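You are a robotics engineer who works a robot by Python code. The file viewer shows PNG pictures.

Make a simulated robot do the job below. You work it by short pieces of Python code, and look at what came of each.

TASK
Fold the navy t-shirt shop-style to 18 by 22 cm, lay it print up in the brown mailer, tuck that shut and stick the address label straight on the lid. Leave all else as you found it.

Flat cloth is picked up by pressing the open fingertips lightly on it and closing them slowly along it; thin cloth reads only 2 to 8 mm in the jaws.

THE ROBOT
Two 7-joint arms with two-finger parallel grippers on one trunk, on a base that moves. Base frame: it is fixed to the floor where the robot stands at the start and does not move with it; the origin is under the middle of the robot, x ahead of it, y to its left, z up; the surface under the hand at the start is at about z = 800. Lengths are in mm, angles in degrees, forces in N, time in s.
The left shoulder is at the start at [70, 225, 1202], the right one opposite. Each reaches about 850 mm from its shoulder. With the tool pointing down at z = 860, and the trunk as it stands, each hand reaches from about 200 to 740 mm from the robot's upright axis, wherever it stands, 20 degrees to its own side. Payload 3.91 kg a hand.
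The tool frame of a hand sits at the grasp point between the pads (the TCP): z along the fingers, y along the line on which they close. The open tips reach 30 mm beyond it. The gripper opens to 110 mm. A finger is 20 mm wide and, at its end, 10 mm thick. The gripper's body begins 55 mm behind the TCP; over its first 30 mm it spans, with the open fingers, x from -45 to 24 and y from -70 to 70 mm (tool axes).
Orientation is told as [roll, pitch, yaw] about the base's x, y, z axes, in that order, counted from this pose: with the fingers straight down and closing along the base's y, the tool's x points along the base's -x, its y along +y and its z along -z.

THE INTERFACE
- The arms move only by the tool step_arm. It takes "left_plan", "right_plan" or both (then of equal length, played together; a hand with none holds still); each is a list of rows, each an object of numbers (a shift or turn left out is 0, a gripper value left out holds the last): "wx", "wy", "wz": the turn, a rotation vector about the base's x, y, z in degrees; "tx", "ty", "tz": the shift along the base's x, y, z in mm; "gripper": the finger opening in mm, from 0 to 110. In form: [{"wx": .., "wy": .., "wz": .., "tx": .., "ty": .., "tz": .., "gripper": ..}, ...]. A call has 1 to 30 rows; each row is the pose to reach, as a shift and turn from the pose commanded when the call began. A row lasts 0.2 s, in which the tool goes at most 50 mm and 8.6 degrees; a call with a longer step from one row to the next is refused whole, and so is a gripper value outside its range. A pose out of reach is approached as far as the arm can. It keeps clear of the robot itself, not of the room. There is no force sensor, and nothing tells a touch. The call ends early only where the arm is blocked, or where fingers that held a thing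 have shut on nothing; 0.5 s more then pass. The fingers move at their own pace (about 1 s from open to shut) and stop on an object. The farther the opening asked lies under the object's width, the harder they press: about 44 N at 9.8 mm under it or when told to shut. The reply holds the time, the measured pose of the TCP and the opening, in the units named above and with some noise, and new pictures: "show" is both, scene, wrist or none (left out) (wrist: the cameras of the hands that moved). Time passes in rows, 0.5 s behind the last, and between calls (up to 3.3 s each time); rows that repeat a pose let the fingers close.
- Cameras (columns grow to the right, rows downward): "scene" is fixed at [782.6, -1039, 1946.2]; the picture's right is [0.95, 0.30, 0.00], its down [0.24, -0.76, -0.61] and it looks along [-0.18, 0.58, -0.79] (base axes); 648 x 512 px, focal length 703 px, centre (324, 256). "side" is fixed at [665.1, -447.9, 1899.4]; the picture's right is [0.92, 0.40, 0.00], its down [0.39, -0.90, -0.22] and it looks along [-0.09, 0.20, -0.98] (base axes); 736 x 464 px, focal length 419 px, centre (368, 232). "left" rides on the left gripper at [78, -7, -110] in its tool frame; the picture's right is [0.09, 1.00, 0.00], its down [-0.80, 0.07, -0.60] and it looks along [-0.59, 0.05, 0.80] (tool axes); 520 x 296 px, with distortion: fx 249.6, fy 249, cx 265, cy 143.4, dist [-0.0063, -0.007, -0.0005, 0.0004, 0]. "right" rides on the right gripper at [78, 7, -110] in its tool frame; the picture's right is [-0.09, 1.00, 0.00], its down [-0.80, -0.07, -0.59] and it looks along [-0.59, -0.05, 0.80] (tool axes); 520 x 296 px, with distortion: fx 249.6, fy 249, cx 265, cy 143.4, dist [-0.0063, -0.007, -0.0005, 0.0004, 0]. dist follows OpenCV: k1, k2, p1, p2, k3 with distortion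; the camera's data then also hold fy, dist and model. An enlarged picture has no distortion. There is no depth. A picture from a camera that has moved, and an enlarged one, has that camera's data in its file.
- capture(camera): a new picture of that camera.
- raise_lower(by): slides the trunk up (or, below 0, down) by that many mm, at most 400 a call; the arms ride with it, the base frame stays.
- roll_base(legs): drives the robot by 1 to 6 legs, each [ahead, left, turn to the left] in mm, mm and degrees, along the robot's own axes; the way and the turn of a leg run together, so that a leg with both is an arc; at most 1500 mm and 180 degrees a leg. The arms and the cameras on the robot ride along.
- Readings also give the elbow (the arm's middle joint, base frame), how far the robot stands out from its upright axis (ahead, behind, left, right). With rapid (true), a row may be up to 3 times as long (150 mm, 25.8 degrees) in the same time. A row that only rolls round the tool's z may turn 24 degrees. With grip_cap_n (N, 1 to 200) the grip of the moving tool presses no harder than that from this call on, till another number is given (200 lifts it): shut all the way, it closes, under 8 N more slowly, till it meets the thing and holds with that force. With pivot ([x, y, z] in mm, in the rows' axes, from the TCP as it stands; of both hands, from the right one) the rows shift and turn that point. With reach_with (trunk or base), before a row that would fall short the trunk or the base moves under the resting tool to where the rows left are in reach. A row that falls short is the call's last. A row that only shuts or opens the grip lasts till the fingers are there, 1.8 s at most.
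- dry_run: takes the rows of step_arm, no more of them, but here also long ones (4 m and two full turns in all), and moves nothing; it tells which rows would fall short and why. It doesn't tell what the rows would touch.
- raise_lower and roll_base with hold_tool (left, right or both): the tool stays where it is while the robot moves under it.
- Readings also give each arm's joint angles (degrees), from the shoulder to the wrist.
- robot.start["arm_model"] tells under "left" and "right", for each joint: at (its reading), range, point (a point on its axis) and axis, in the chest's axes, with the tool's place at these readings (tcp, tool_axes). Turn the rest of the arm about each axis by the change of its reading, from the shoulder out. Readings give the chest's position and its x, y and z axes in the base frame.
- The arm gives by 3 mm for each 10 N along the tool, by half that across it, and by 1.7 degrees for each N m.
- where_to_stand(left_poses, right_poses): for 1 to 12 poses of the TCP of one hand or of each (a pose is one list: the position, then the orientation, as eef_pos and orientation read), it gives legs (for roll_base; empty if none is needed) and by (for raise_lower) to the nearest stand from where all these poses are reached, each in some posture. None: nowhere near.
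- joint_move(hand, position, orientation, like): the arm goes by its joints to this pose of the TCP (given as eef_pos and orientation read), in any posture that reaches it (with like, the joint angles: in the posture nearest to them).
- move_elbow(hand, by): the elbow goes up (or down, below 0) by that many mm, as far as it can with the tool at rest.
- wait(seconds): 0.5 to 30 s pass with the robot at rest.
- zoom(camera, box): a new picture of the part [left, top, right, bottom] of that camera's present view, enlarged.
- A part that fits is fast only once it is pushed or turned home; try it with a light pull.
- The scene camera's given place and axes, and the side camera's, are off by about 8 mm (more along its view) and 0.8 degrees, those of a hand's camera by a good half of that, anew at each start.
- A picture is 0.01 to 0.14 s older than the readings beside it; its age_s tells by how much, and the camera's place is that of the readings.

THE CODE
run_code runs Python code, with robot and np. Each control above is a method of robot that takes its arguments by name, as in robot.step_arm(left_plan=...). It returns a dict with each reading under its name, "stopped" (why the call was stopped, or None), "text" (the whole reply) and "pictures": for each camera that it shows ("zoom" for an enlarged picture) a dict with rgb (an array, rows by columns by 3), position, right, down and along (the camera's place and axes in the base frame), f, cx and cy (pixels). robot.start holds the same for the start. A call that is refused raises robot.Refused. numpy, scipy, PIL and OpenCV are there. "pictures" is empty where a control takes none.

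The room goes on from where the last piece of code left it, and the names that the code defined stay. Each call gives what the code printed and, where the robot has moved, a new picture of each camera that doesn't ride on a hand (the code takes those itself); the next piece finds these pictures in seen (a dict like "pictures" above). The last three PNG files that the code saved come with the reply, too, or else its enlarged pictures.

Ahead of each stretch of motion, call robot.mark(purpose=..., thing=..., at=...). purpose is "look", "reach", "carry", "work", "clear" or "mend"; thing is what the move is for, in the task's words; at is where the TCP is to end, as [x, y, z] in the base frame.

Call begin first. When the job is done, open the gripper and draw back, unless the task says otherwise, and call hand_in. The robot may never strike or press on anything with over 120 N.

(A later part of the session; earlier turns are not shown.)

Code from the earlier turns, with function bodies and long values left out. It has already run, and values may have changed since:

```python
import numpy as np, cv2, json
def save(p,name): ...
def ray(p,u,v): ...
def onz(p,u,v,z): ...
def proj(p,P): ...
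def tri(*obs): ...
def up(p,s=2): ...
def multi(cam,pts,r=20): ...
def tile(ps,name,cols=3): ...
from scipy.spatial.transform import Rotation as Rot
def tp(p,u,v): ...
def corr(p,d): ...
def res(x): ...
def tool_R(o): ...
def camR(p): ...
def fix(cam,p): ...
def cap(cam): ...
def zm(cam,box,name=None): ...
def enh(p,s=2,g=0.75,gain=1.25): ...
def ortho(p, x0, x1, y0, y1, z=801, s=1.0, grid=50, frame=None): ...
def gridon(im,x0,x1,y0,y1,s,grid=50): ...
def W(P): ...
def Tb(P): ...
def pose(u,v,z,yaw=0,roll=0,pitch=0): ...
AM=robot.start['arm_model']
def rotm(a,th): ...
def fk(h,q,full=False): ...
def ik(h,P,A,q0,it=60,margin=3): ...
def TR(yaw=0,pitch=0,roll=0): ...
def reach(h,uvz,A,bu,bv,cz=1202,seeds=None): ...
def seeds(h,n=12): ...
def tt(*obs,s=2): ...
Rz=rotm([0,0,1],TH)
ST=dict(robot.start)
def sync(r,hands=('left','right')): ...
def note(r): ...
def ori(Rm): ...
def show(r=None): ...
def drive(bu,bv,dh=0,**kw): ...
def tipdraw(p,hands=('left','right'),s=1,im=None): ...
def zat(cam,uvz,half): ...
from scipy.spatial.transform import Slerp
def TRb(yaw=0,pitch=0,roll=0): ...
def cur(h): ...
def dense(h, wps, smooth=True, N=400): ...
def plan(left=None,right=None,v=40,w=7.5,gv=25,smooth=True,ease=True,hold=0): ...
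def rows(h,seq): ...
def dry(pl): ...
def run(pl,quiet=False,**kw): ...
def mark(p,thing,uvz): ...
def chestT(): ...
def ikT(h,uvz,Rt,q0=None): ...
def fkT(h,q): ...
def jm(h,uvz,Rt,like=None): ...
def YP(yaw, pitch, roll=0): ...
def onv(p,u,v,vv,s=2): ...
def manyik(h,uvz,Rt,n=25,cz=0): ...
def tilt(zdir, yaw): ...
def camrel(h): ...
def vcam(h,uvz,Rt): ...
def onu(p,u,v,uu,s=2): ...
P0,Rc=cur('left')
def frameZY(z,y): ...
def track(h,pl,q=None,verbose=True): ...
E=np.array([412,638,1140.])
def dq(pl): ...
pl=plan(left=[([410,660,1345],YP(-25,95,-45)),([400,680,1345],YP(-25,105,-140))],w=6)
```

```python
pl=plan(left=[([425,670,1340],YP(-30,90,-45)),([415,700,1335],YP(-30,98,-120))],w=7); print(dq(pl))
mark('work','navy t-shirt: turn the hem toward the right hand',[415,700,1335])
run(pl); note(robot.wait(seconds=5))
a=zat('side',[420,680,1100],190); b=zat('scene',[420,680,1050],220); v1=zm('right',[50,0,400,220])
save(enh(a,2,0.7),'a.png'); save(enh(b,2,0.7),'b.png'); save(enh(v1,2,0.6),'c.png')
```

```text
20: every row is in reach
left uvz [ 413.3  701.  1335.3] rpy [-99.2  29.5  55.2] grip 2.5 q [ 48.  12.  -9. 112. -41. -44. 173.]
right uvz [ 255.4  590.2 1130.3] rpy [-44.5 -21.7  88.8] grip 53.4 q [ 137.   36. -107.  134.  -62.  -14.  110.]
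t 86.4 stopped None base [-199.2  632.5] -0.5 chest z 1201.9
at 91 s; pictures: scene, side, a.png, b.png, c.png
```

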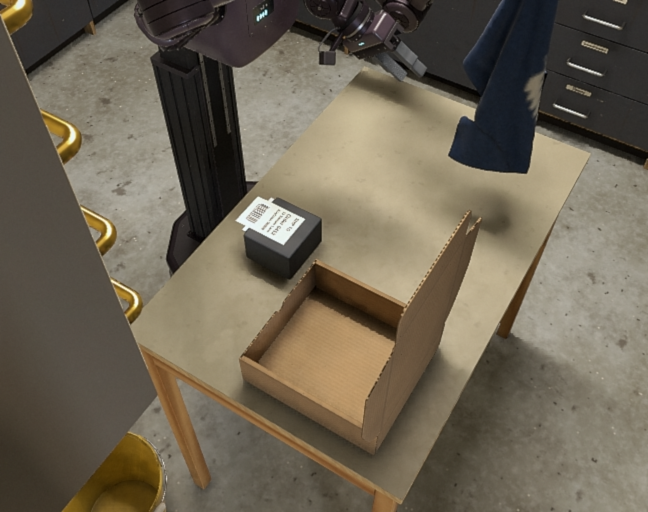

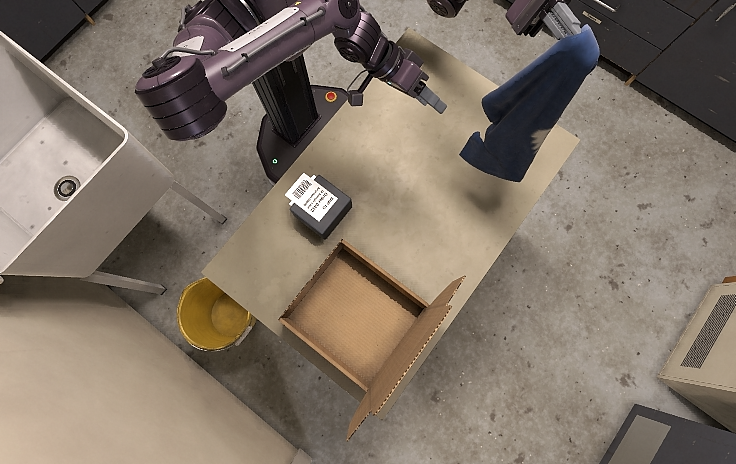

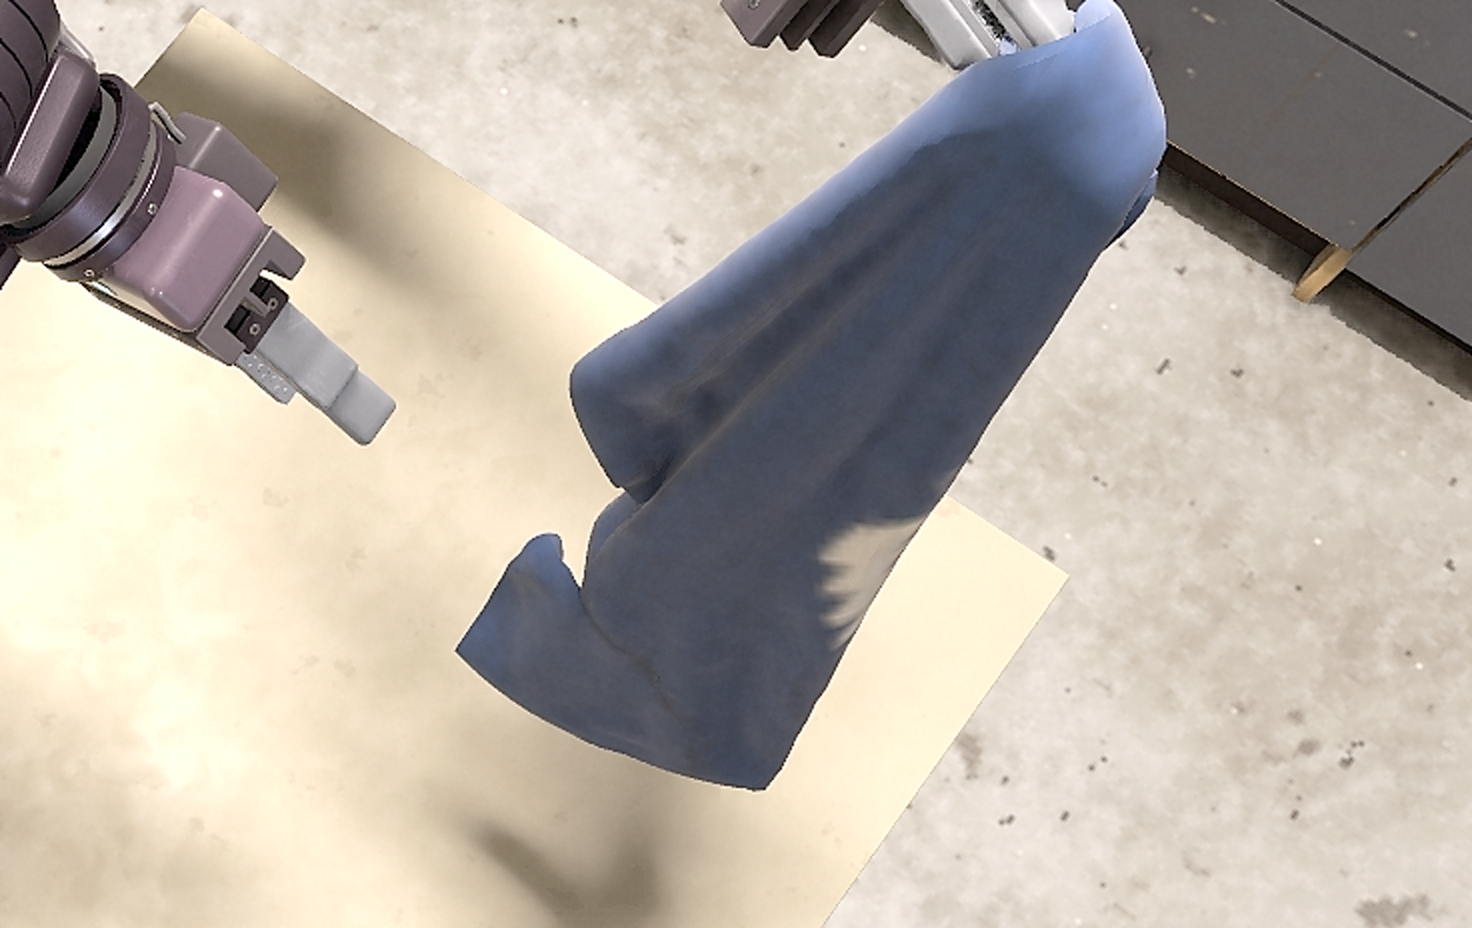

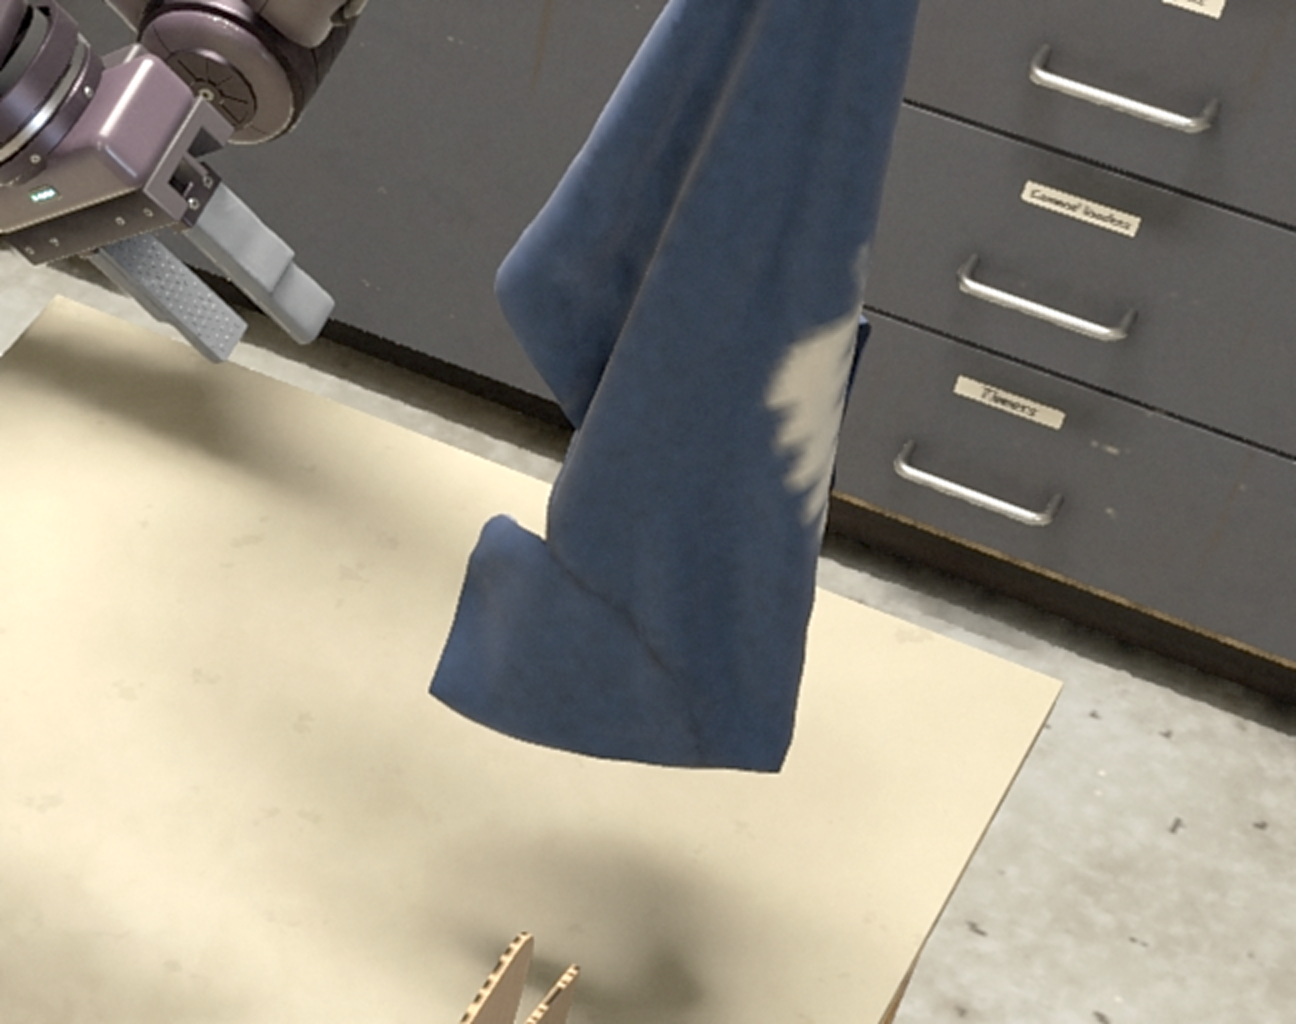

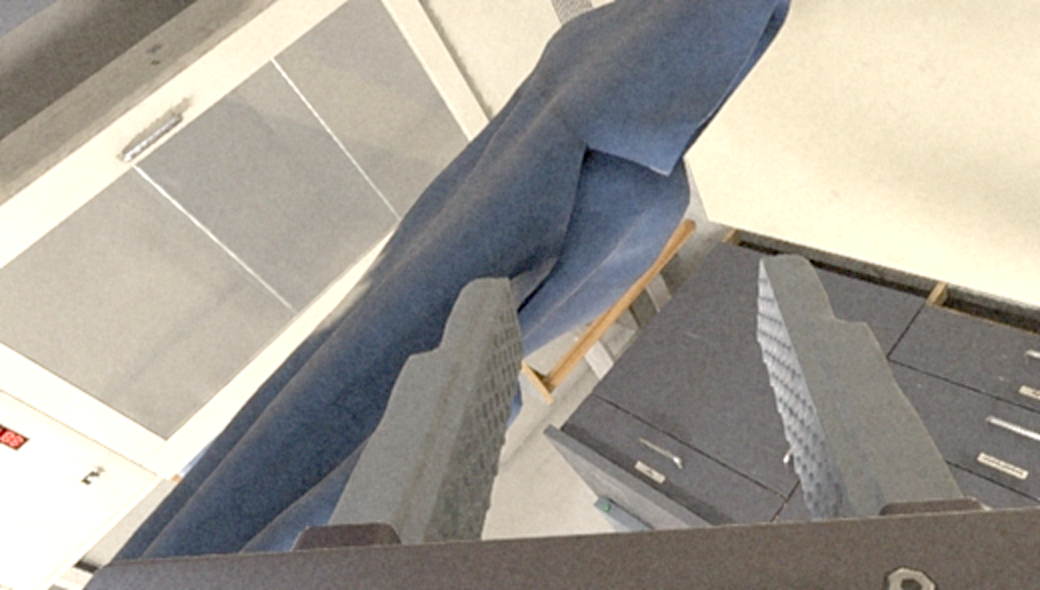

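```python
for hd in(-10,-25,-40):
  for pt in(30,40,50):
    for z in (1335,1300):
      pl=plan(left=[([400,720,z],YP(hd,pt,-120))],w=7); print(hd,pt,z,dq(pl))
for cz in (0,120,240): print(cz,[ (pt,ikT('left',[400,720,1320-cz],YP(-20,pt,-120))[0].round(0).tolist(),round(ikT('left',[400,720,1320-cz],YP(-20,pt,-120))[1])) for pt in(15,30)])
```

```text
-10 30 1335 12: left (row 4: the arm would meet the robot's body; short by 3.0 mm and 7.0 d
-10 30 1300 12: left (row 4: the arm would meet the robot's body; short by 4.0 mm and 7.0 d
-10 40 1335 11: left (row 4: the arm would meet the robot's body; short by 2.0 mm and 5.0 d
-10 40 1300 11: left (row 4: the arm would meet the robot's body; short by 4.0 mm and 5.0 d
-10 50 1335 9: left (row 4: the arm would meet the robot's body; short by 3.0 mm and 6.0 d
-10 50 1300 9: left (row 4: the arm would meet the robot's body; short by 4.0 mm and 5.0 d
-25 30 1335 12: left (row 4: joint 7 at its end (1 is at the shoulder); short by 3.0 mm and
-25 30 1300 12: left (row 4: joint 7 at its end (1 is at the shoulder); short by 5.0 mm and
-25 40 1335 10: left (row 3: the arm would meet the robot's body; short by 1.0 mm and 3.0 d
-25 40 1300 10: left (row 4: joint 7 at its end (1 is at the shoulder); short by 7.0 mm and
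-25 50 1335 9: left (row 4: joint 7 at its end (1 is at the shoulder); short by 4.0 mm and
-25 50 1300 9: left (row 4: joint 7 at its end (1 is at the shoulder); short by 7.0 mm and
-40 30 1335 12: left (row 4: joint 5, 7 at its end (1 is at the shoulder); short by 3.0 mm 
-40 30 1300 12: left (row 4: joint 5, 7 at its end (1 is at the shoulder); short by 6.0 mm 
-40 40 1335 10: left (row 3: joint 5, 7 at its end (1 is at the shoulder); short by 3.0 mm 
-40 40 1300 10: left (row 4: joint 5, 7 at its end (1 is at the shoulder); short by 8.0 mm 
-40 50 1335 9: left (row 4: joint 5, 7 at its end (1 is at the shoulder); short by 7.0 mm 
-40 50 1300 9: left (row 4: joint 5, 7 at its end (1 is at the shoulder); short by 8.0 mm 
0 [(15, [117.0, -17.0, -8.0, 5.0, 48.0, -112.0, 70.0], 63), (30, [70.0, -14.0, -6.0, 86.0, 7.0, -112.0, 111.0], 65)]
120 [(15, [54.0, -14.0, -5.0, 90.0, -6.0, -112.0, 119.0], 79), (30, [51.0, -15.0, -4.0, 98.0, -8.0, -112.0, 119.0], 36)]
240 [(15, [42.0, -9.0, -13.0, 93.0, 7.0, -112.0, 110.0], 37), (30, [39.0, -20.0, 3.0, 99.0, -30.0, -112.0, 132.0], 0)]
at 91 s; pictures: scene, side
```

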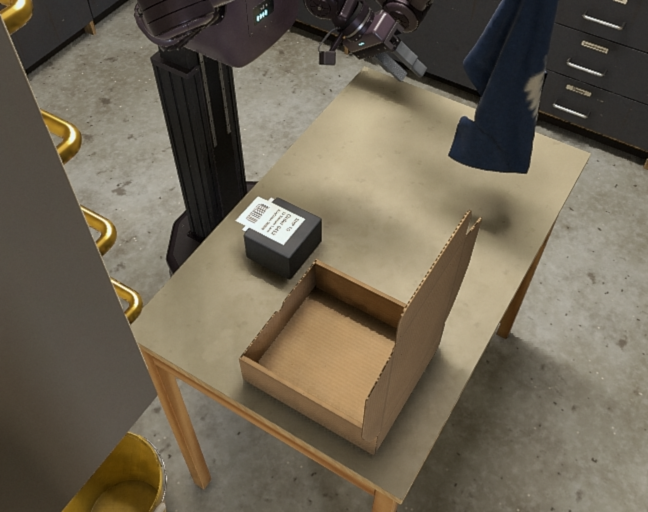

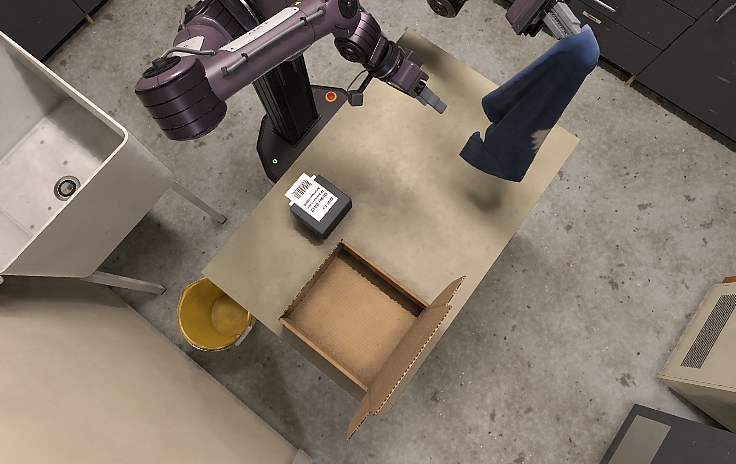

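```python
sav=json.loads(json.dumps(AM['left']['range']))
AM['left']['range'][1][0]=0
for cz in (0,120,240):
  for v in (740,800):
    for hd in (10,-10,-30):
      best=None
      for pt in (25,35,45,55,65):
        q,e=ikT('left',[400,v,1320-cz],YP(hd,pt,-120))
        if e<1.5: best=(pt,q.round(0).tolist());break
      print(cz,v,hd,best)
AM['left']['range']=sav
print('bulge',tt((a,571,385),(b,497,285)),'armpit',tt((a,581,597),(b,547,540),(v1,586,150)),'cuff top',tt((a,456,651),(b,430,691)),'neck',tt((a,765,790),(b,780,770)))
save(enh(zat('side',[440,700,1320],70),2,0.7),'a.png'); save(enh(cap('left'),2,0.7),'b.png')
```

```text
0 740 10 (65, [65.0, 3.0, -22.0, 104.0, -20.0, -108.0, 166.0])
0 740 -10 (65, [63.0, 3.0, -26.0, 106.0, 46.0, -104.0, 97.0])
0 740 -30 None
0 800 10 (65, [61.0, 3.0, -11.0, 108.0, -25.0, -107.0, 160.0])
0 800 -10 (65, [60.0, 3.0, -15.0, 109.0, 42.0, -105.0, 90.0])
0 800 -30 None
120 740 10 (55, [49.0, 4.0, -22.0, 109.0, -22.0, -107.0, 169.0])
120 740 -10 (45, [53.0, 3.0, -24.0, 105.0, 34.0, -112.0, 105.0])
120 740 -30 None
120 800 10 (55, [45.0, 3.0, -10.0, 112.0, -28.0, -106.0, 163.0])
120 800 -10 (55, [44.0, 3.0, -14.0, 114.0, 37.0, -103.0, 93.0])
120 800 -30 None
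240 740 10 (35, [40.0, 3.0, -23.0, 103.0, -2.0, -109.0, 153.0])
240 740 -10 (35, [39.0, 3.0, -25.0, 104.0, 34.0, -108.0, 104.0])
240 740 -30 None
240 800 10 (35, [36.0, 3.0, -12.0, 106.0, -8.0, -109.0, 148.0])
240 800 -10 (35, [36.0, 3.0, -14.0, 107.0, 28.0, -108.0, 99.0])
240 800 -30 None
bulge (array([ 349.6,  647.8, 1133.2]), [0.3, 0.3]) armpit (array([ 397.6,  635.3, 1026.9]), [3.3, 0.5, 3.2]) cuff top (array([362.1, 624.4, 927.4]), [0.1, 0.1]) neck (array([519.6, 649.2, 939.6]), [0.3, 0.3])
at 91 s; pictures: a.png, b.png
```

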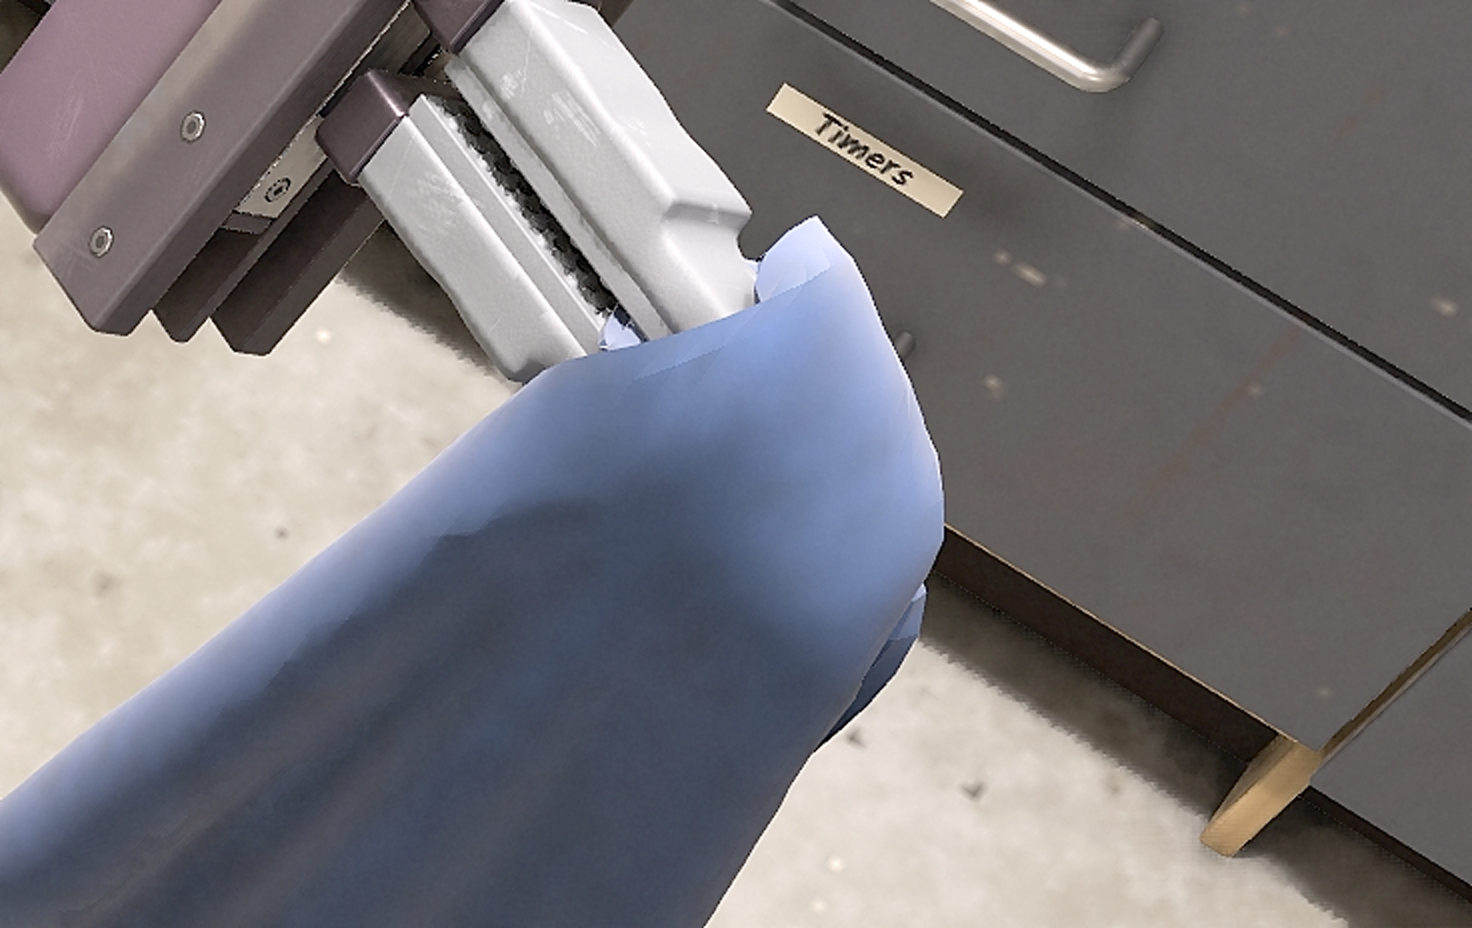

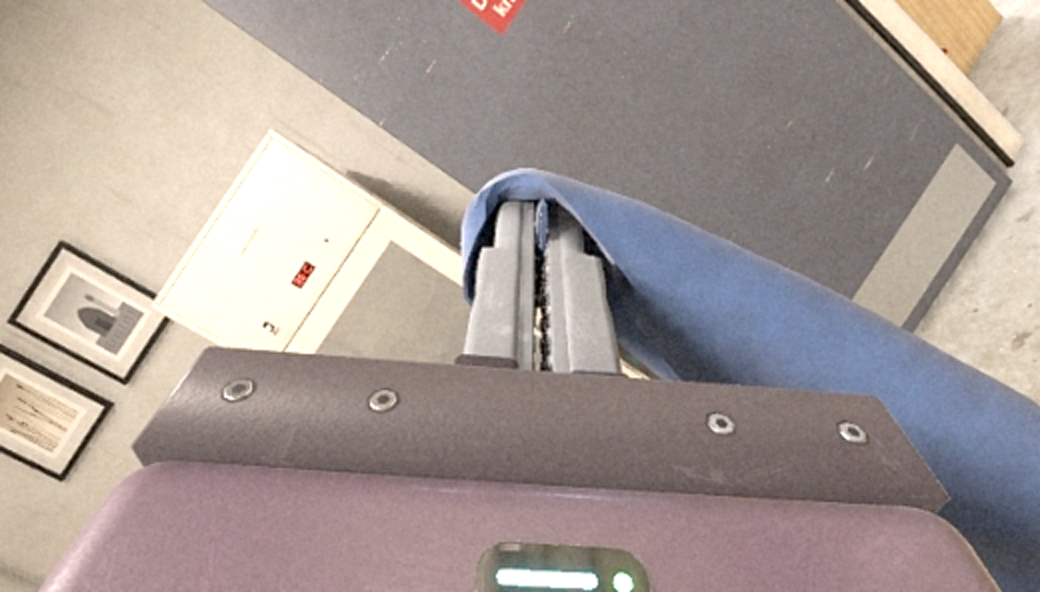

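```python
def slerp(Ra,Rb,s): return Slerp([0,1],Rot.from_matrix([Ra,Rb]))(s).as_matrix()
P0,Rc=cur('right')
for dv,dz in((0,0),(-60,40)):
  E=np.array([385,728+dv,1172.+dz])
  for z in ([.5,.15,.85],[.55,.3,.78]):
    Rg=frameZY(z,[.87,-.5,0])
    # midway: level, pointing ahead-left
    Rm1=YP(40,85,-100 if 1 else 0)
    for rl in (60,-60,-120,120):
        Rm1=YP(35,95,rl); q,e=ikT('right',[270,600+dv/2,1060+dz],Rm1); 
        if dv==0 and z[0]==.5: print(rl,q.round(0),round(e),np.degrees(Rot.from_matrix(Rm1@Rc.T).magnitude()).round(),np.degrees(Rot.from_matrix(Rg@Rm1.T).magnitude()).round())
    S=manyik('right',E-22*Rg[:,2],Rg,15); print(dv,dz,z)
    for q in sorted(S,key=lambda q:q[2])[::max(1,len(S)//2)]: print('   ',q.round(0),fkT('right',q)[2][3].round(0))
```

```text
60 [  76.   54. -121.  131.   56.  -26.  109.] 0 121.0 152.0
-60 [  95.   43. -144.  130.   70.  -31.   -6.] 0 49.0 104.0
-120 [ 119.    1. -144.  129.  -81. -106.  110.] 11 80.0 63.0
120 [  70.   55. -115.  131.   53.  -25.  167.] 0 176.0 101.0
0 0 [0.5, 0.15, 0.85]
    [  50.   -3.  -84.   60.   81.   15. -102.] [  99.  448. 1012.]
    [  39.   -5.  -67.   67.   65.   31. -112.] [ 64. 454. 977.]
0 0 [0.55, 0.3, 0.78]
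    [  57.    7.  -94.   74.   77.    4. -108.] [ 120.  392. 1038.]
    [  44.    7.  -75.   79.   61.   18. -117.] [ 82. 394. 991.]
    [  40.    6.  -69.   80.   55.   22. -122.] [ 67. 399. 976.]
-60 40 [0.5, 0.15, 0.85]
    [  49.   10.  -78.   80.   73.   15. -108.] [  98.  378. 1011.]
    [  36.    6.  -59.   84.   54.   28. -119.] [ 53. 397. 965.]
-60 40 [0.55, 0.3, 0.78]
    [  68.   19. -102.   86.   81.   -5. -105.] [ 135.  331. 1089.]
    [  51.   20.  -80.   90.   64.    9. -113.] [  97.  329. 1025.]
at 91 s; pictures: none, as the robot has not moved
```

```python
Rg=frameZY([.5,.15,.85],[.87,-.5,0]); E=np.array([385,728,1172.])
pl=plan(right=[([275,590,1090],YP(35,92,-60),45),([290,650,1060],slerp(YP(35,92,-60),Rg,0.55),45),(E-140*Rg[:,2],Rg,45)],w=8); print(dq(pl)); _=track('right',pl)
pl2=plan(right=[([275,590,1090],YP(35,92,-60),45),([290,650,1060],slerp(YP(35,92,-60),Rg,0.55),45),(E-140*Rg[:,2],Rg,45),(E-22*Rg[:,2],)],w=8); print(dq(pl2))
```

```text
21: every row is in reach
0 [ 135.   38. -109.  136.  -59.  -20.  107.] 0 [  47.  240. 1373.]
3 [ 88.  62. -92. 141. -18. -49.  44.] 5 [  28.  157. 1195.]
6 [  70.   59. -108.  135.   45.  -30.  -13.] 0 [  24.  163. 1139.]
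9 [  59.   41. -109.  125.   74.  -28.  -53.] 0 [  70.  229. 1074.]
11 [  49.   31. -103.  115.   81.  -19.  -71.] 0 [  68.  275. 1023.]
14 [ 37.  19. -92.  98.  81.   0. -89.] 0 [ 43. 335. 970.]
17 [ 32.   7. -84.  78.  81.  20. -98.] 0 [ 31. 396. 950.]
20 [  31.   -3.  -75.   61.   81.   37. -103.] 0 [ 26. 448. 948.]
24: every row is in reach
at 91 s; pictures: scene, side
```

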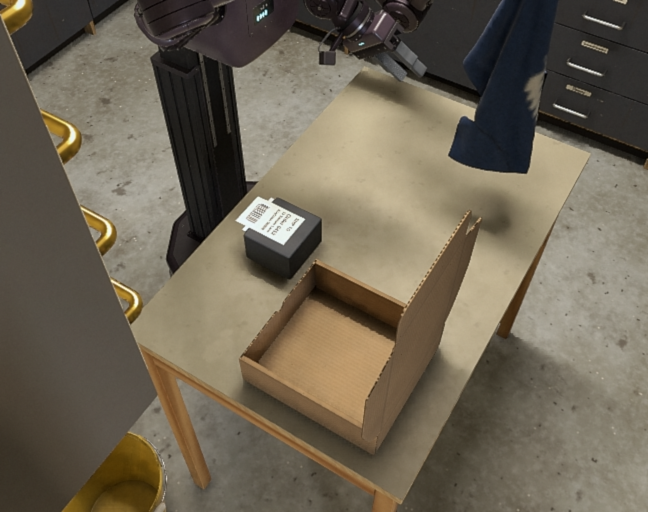

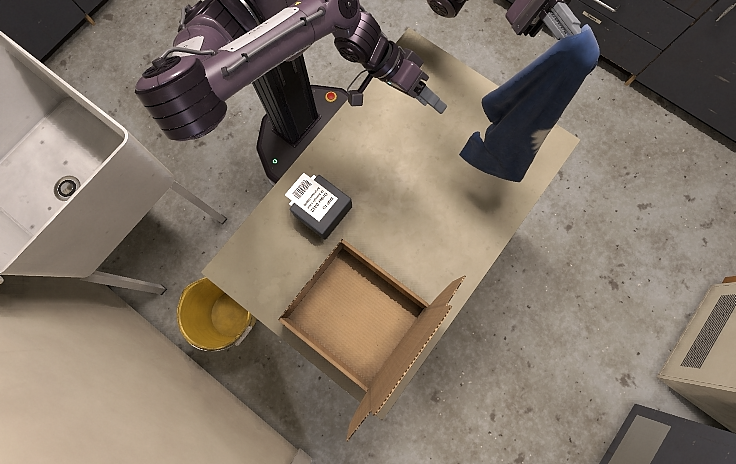

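```python
DZ=np.array([0,0,90.])
mark('reach','navy t-shirt second hem corner',E+DZ-22*Rg[:,2])
def trunk(by,**kw):
    r=note(robot.raise_lower(by=float(by),**kw)); sync(r); return r
trunk(90)
E=E+DZ
pl=plan(right=[([275,590,1180],YP(35,92,-60),45),([285,650,1150],slerp(YP(35,92,-60),Rg,0.55),45),(E-150*Rg[:,2]+[-10,0,0],Rg,45)],w=8); print(dq(pl))
run(pl); note(robot.wait(seconds=2)); print(Tb(ST['right_elbow']))
v1=zm('right',[110,0,410,200]); save(enh(v1,2,0.55),'a.png')
a=zat('side',[370,680,1200],130); b=zat('scene',[370,680,1130],130)
save(np.vstack([enh(a,1,0.65)[:,44:692],enh(b,1,0.65)]),'b.png')
```

```text
21: every row is in reach
left uvz [ 413.4  701.8 1425.8] rpy [-99.3  29.5  55.1] grip 2.5 q [ 48.  11.  -9. 112. -42. -44. 172.]
right uvz [ 299.7  704.6 1134.6] rpy [-158.9   24.3   60.2] grip 44.4 q [  30.   -1.  -78.   64.   83.   36. -104.]
t 98.6 stopped None base [-199.2  632.5] -0.5 chest z 1292.1
[  21.44  436.07 1034.  ]
at 101 s; pictures: scene, side, a.png, b.png
```

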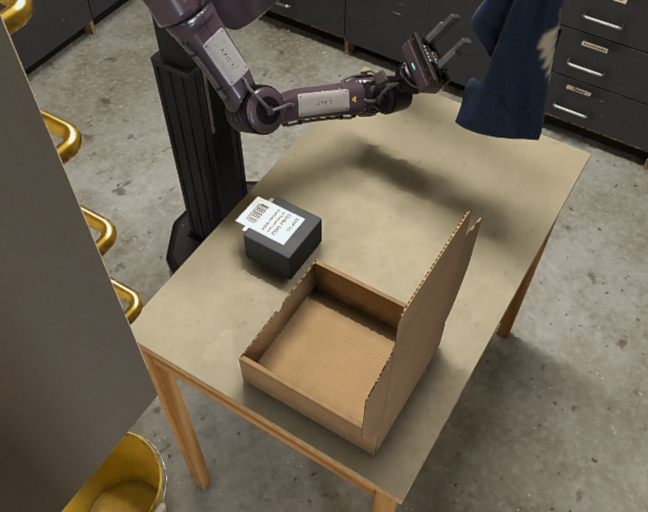

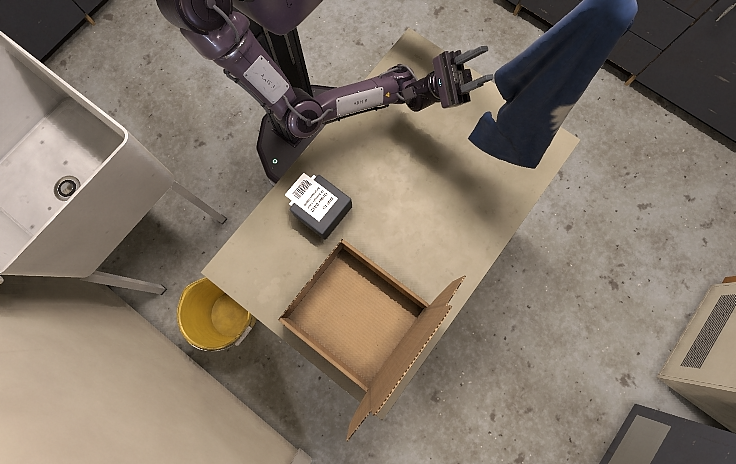

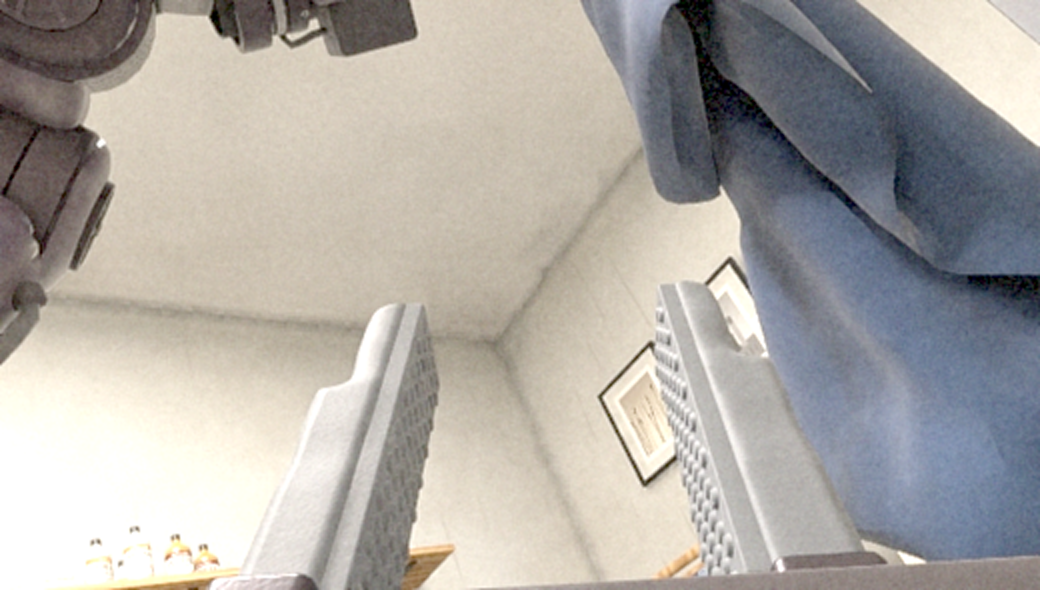

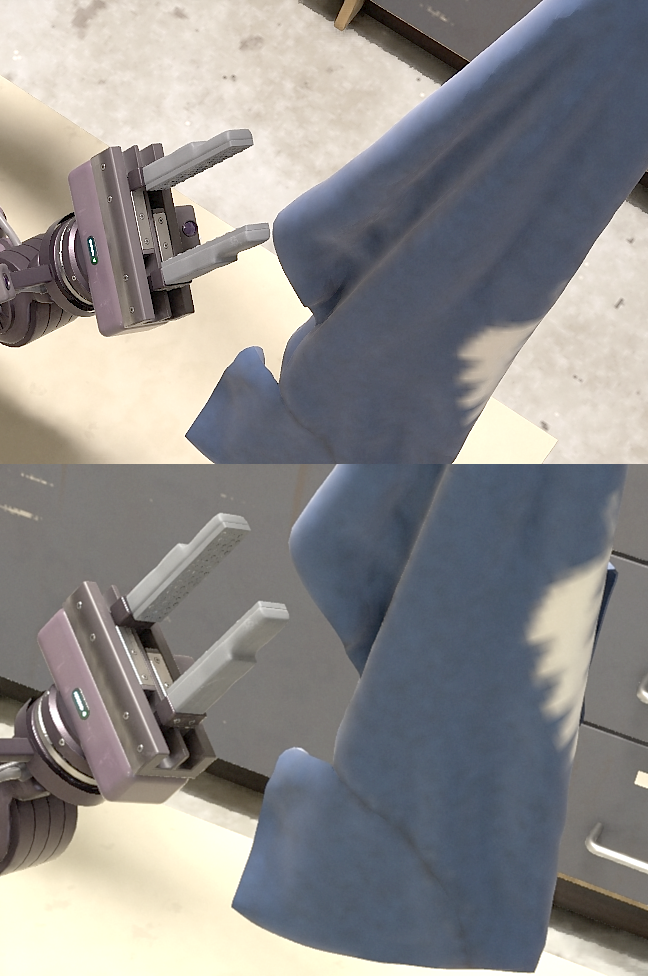

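```python
v2=zm('right',[280,0,440,100]); save(enh(v2,2,0.5,1.3),'a.png')
v0=cap('right'); save(enh(v0,2,0.6),'b.png')
print(Tb(v2['position']))
def alongray(p,u,v,ds,s=2):
    o,d=ray(p,u/s,v/s); return [Tb(o+d*x).round(0).tolist() for x in ds]
print('tip',alongray(v1,690,200,[240,270,300,330]))
print('U',alongray(v1,680,5,[180,210,240,270]))
print('seam',alongray(v1,870,92,[150,170,190,210]))
print('bulge',proj(v1,W([349.6,647.8,1223]))*2, proj(v1,W([397.6,635.3,1117]))*2)
```

```text
[ 218.89  628.5  1078.85]
tip [[398.0, 704.0, 1220.0], [420.0, 713.0, 1238.0], [442.0, 723.0, 1255.0], [465.0, 732.0, 1273.0]]
U [[339.0, 657.0, 1210.0], [359.0, 662.0, 1231.0], [379.0, 667.0, 1253.0], [399.0, 672.0, 1275.0]]
seam [[343.0, 644.0, 1162.0], [359.0, 646.0, 1173.0], [376.0, 648.0, 1184.0], [393.0, 650.0, 1195.0]]
bulge [710.89 -51.79] [1188.24  287.23]
at 101 s; pictures: a.png, b.png
```

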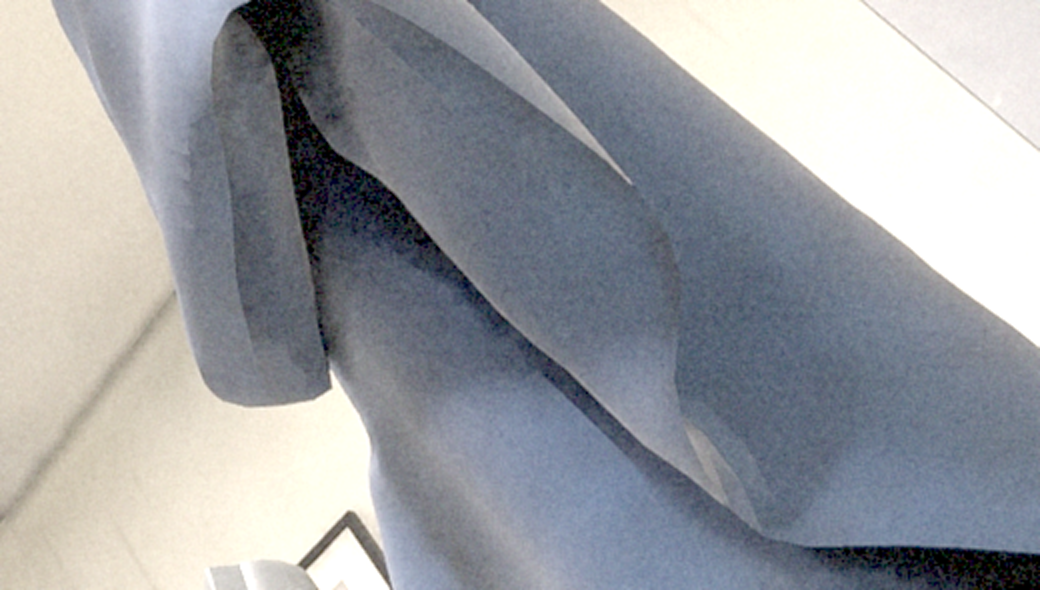

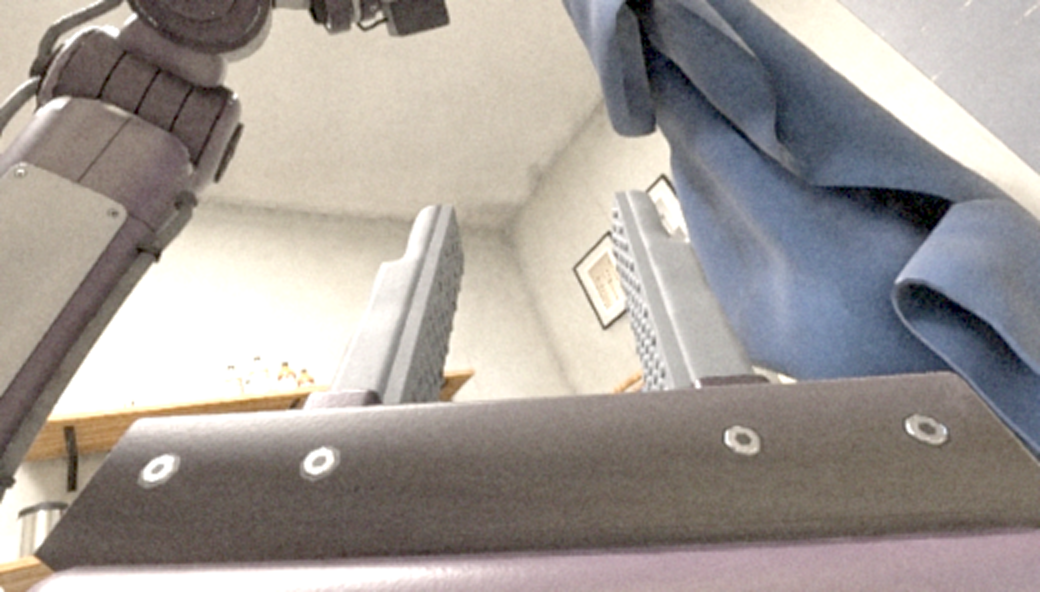

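```python
Ae=np.array([424,715,1243.])
for z in ([.58,-.02,.81],[.62,.05,.78],[.55,.1,.83],[.68,0,.73]):
    Rg=frameZY(z,[.67,-.74,0])
    pl=plan(right=[(Ae-95*Rg[:,2],Rg,45),(Ae-10*Rg[:,2],)],w=8); print(z,dq(pl),ikT('right',Ae-10*Rg[:,2],Rg))
    c=vcam('right',Ae-95*Rg[:,2],Rg); print(Tb(c['position']).round(0),proj(c,W(Ae)))
```

```text
[0.58, -0.02, 0.81] 6: right(row 2: the arm would meet the robot's body; short by 11.0 mm and 3.0  (array([  44.52,  -15.92,  -64.55,   46.27,   76.64,   25.7 , -115.9 ]), np.float64(0.1320123249370512))
[ 265.  671. 1116.] [266.39  73.09]
[0.62, 0.05, 0.78] 6: every row is in reach (array([  44.67,   -8.56,  -69.57,   56.73,   72.53,   18.5 , -122.22]), np.float64(0.4080527906896121))
[ 259.  659. 1128.] [266.39  73.09]
[0.55, 0.1, 0.83] 6: every row is in reach (array([  45.66,   -9.07,  -69.22,   51.86,   72.99,   24.93, -117.24]), np.float64(0.3779864828178706))
[ 272.  649. 1117.] [266.39  73.09]
[0.68, 0, 0.73] 7: every row is in reach (array([  43.82,   -9.2 ,  -69.15,   59.75,   72.72,   13.42, -126.53]), np.float64(0.05556899902908421))
[ 249.  670. 1140.] [266.39  73.09]
at 101 s; pictures: scene, side
```

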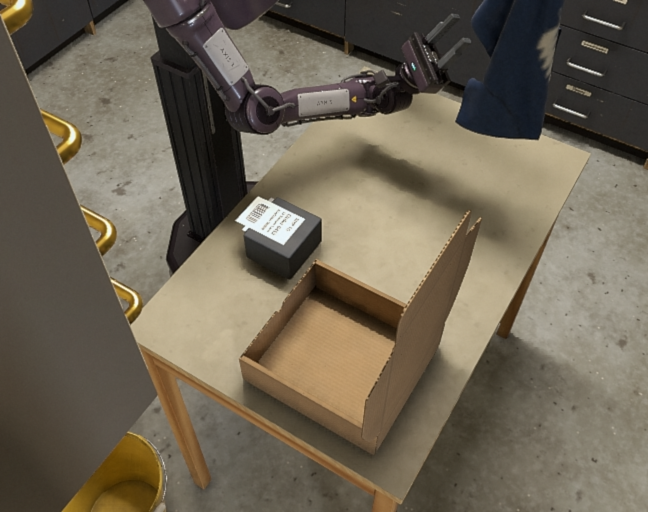

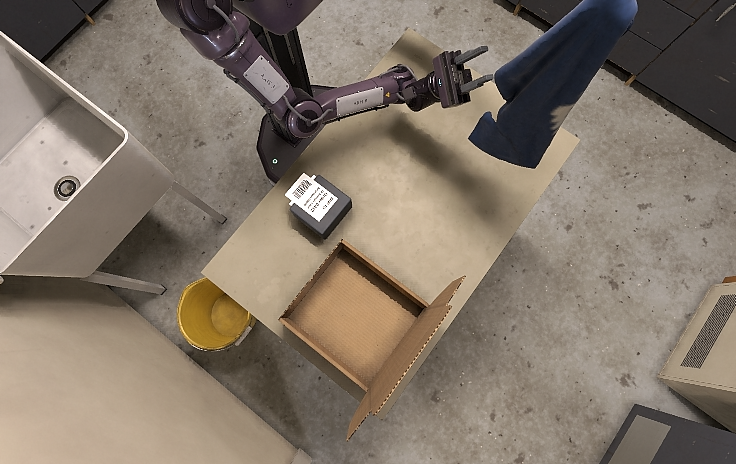

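```python
Rg=frameZY([.6,.05,.8],[.67,-.74,0])
run(plan(right=[(Ae-95*Rg[:,2],Rg,42)],v=30))
v3=zm('right',[190,0,390,130]); save(enh(v3,2,0.5,1.3),'a.png')
v0=cap('right'); save(enh(v0,2,0.6),'b.png')
```

```text
left uvz [ 413.4  701.7 1425.7] rpy [-99.3  29.5  55.2] grip 2.5 q [ 48.  11.  -9. 113. -41. -44. 172.]
right uvz [ 367.3  709.3 1167.7] rpy [-158.6   31.    42.3] grip 41.4 q [  30.   -9.  -64.   61.   71.   35. -126.]
t 101.9 stopped None base [-199.2  632.5] -0.5 chest z 1292.4
at 102 s; pictures: scene, side, a.png, b.png
```

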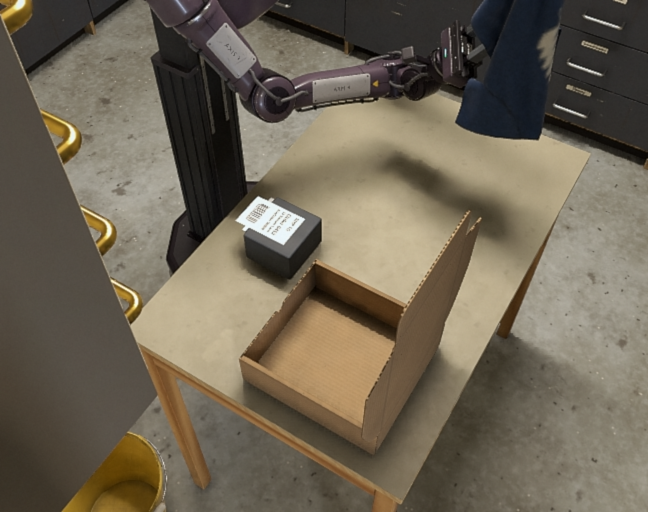

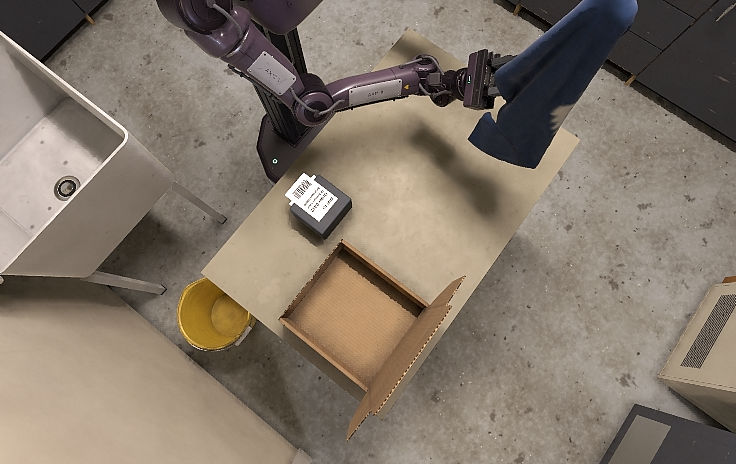

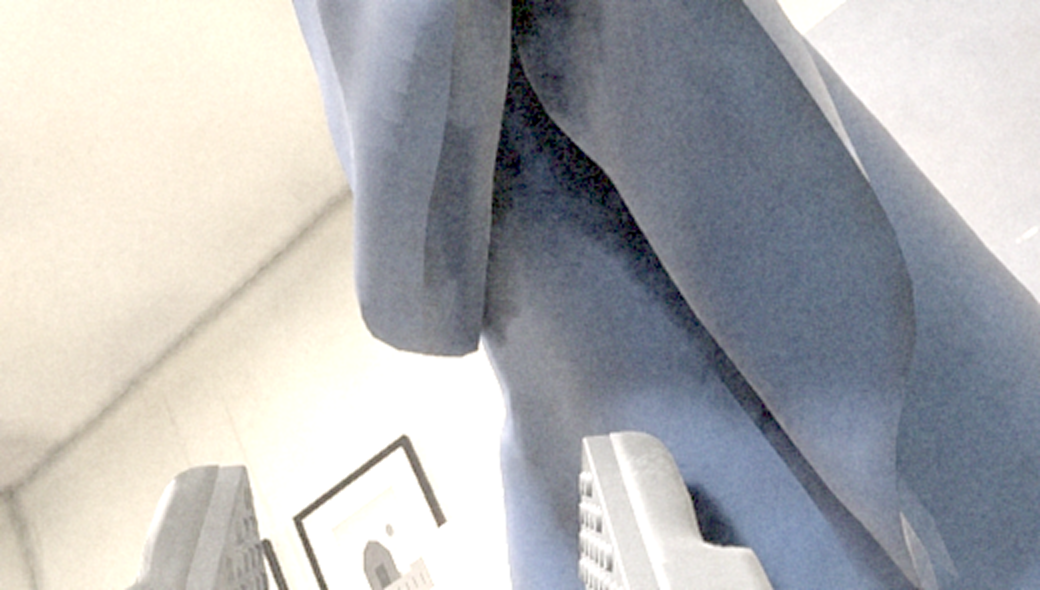

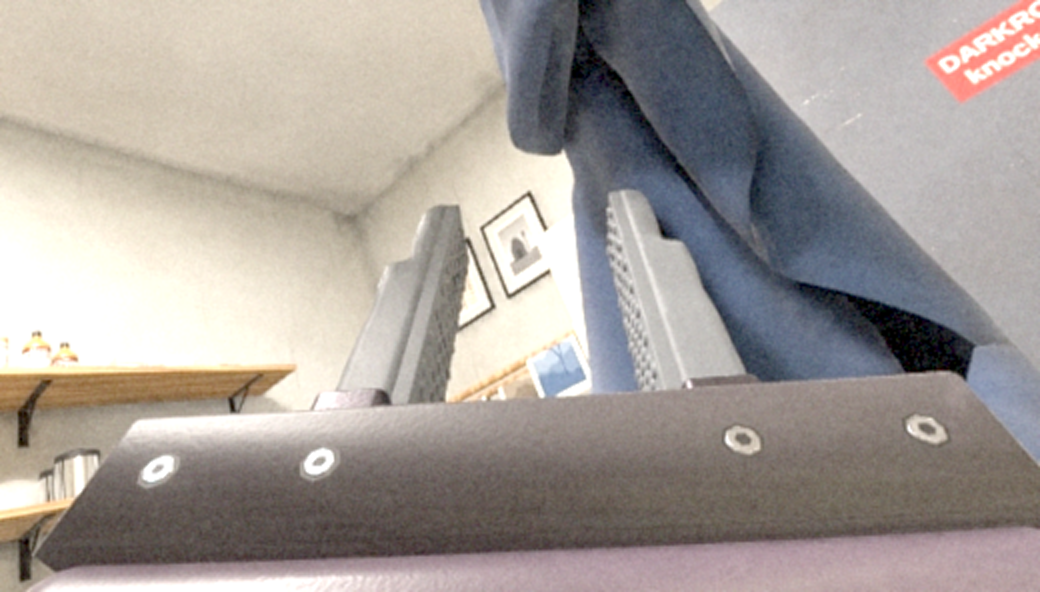

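```python
print(tt((v2,331,388),(v3,479,349)),tt((v2,205,383),(v3,366,327)),tt((v2,305,400),(v3,462,356)))
print('inner',tt((v2,335,150),(v3,550,118)),tt((v2,397,192),(v3,612,178)),tt((v2,632,185),(v3,868,180)))
P,Rm=cur('right')
for X in (tt((v2,331,388),(v3,479,349))[0],tt((v2,205,383),(v3,366,327))[0]): print(Rm.T@(X-P))
```

```text
(array([ 436.5,  710. , 1241.7]), [0.1, 0.1]) (array([ 402.8,  714.5, 1236.2]), [0.8, 0.8]) (array([ 416.7,  707.2, 1229.3]), [0.1, 0.1])
inner (array([ 393.8,  673.6, 1236.8]), [0.5, 0.5]) (array([ 390.9,  670.2, 1220.4]), [0.6, 0.6]) (array([ 385.7,  648.3, 1192.3]), [2.1, 2.1])
[ -5.74  10.56 101.2 ]
[10.29 -7.76 76.84]
at 102 s; pictures: none, as the robot has not moved
```

```python
G=P+Rm@np.array([15,2,76.]); mark('reach','navy t-shirt second hem corner',G)
pl=plan(right=[(G,)],v=25); print(dq(pl)); run(pl)
v3=zm('right',[170,30,370,190]); save(enh(v3,2,0.5,1.3),'a.png')
```

```text
5: every row is in reach
left uvz [ 413.4  701.9 1425.7] rpy [-99.3  29.5  55.2] grip 2.5 q [ 48.  11.  -9. 113. -41. -44. 172.]
right uvz [ 404.4  703.2 1235.7] rpy [-158.5   31.    42.4] grip 41.4 q [  38.   -6.  -62.   66.   65.   26. -129.]
t 103.6 stopped None base [-199.2  632.5] -0.5 chest z 1292.4
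at 104 s; pictures: scene, side, a.png
```

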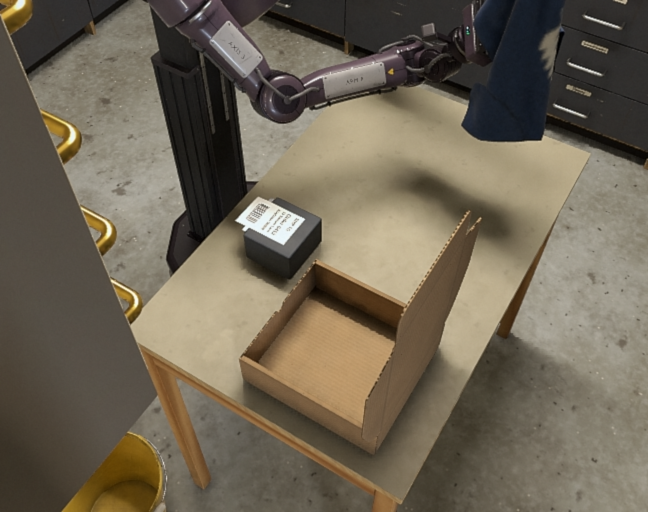

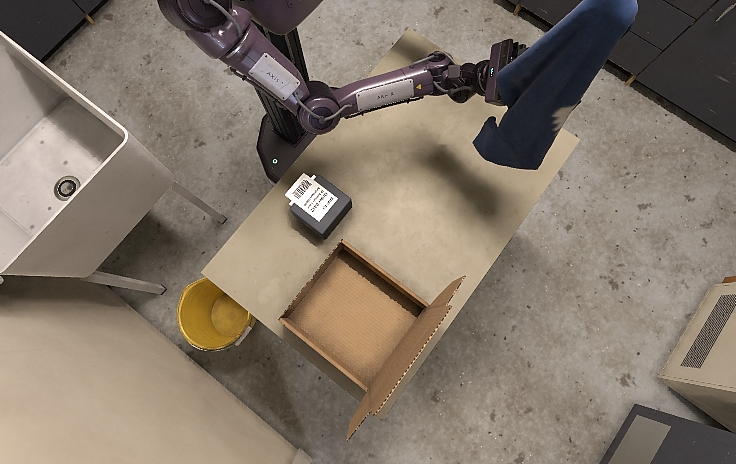

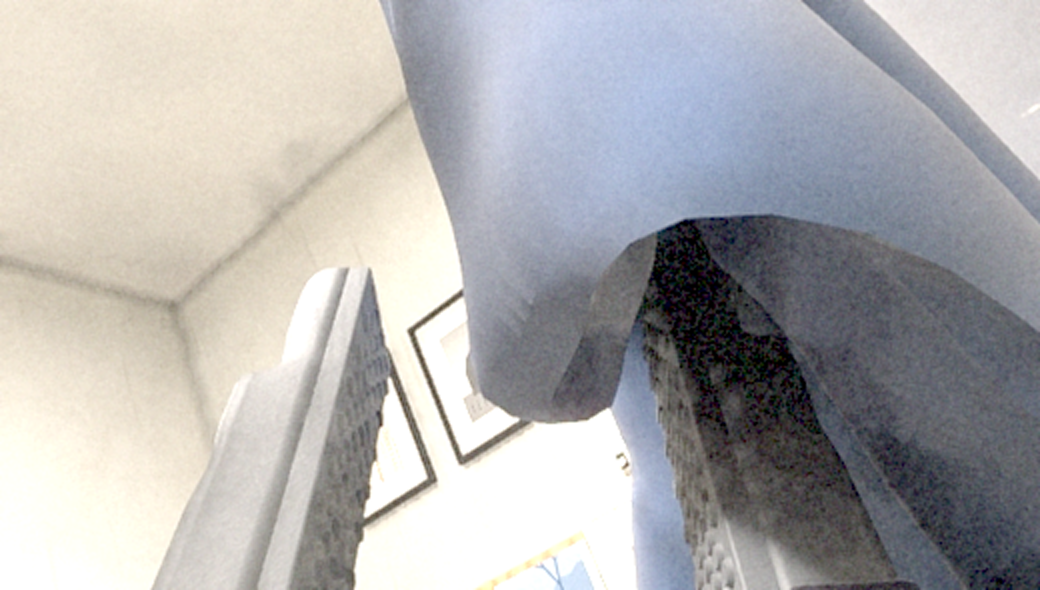

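```python
P,Rm=cur('right')
run(plan(right=[(P+Rm@np.array([0,2,8.]),None,28),(None,None,0)],gv=12,ease=False,hold=2))
v3=zm('right',[170,30,370,190]); save(enh(v3,2,0.5,1.3),'a.png')
print(cur('right')[1].round(2), cur('left')[1].round(2))
```

```text
left uvz [ 413.4  702.  1425.7] rpy [-99.3  29.5  55.2] grip 2.5 q [ 48.  11.  -9. 113. -41. -44. 172.]
right uvz [ 409.6  701.9 1241. ] rpy [-158.6   31.1   42.4] grip 3.0 q [  39.   -6.  -62.   66.   65.   26. -129.]
t 115.9 stopped None base [-199.2  632.5] -0.5 chest z 1292.4
[[-0.64  0.49  0.6 ]
 [-0.58 -0.82  0.05]
 [ 0.51 -0.31  0.8 ]] [[-0.5  -0.15  0.86]
 [-0.71 -0.49 -0.5 ]
 [ 0.49 -0.86  0.14]]
at 116 s; pictures: scene, side, a.png
```

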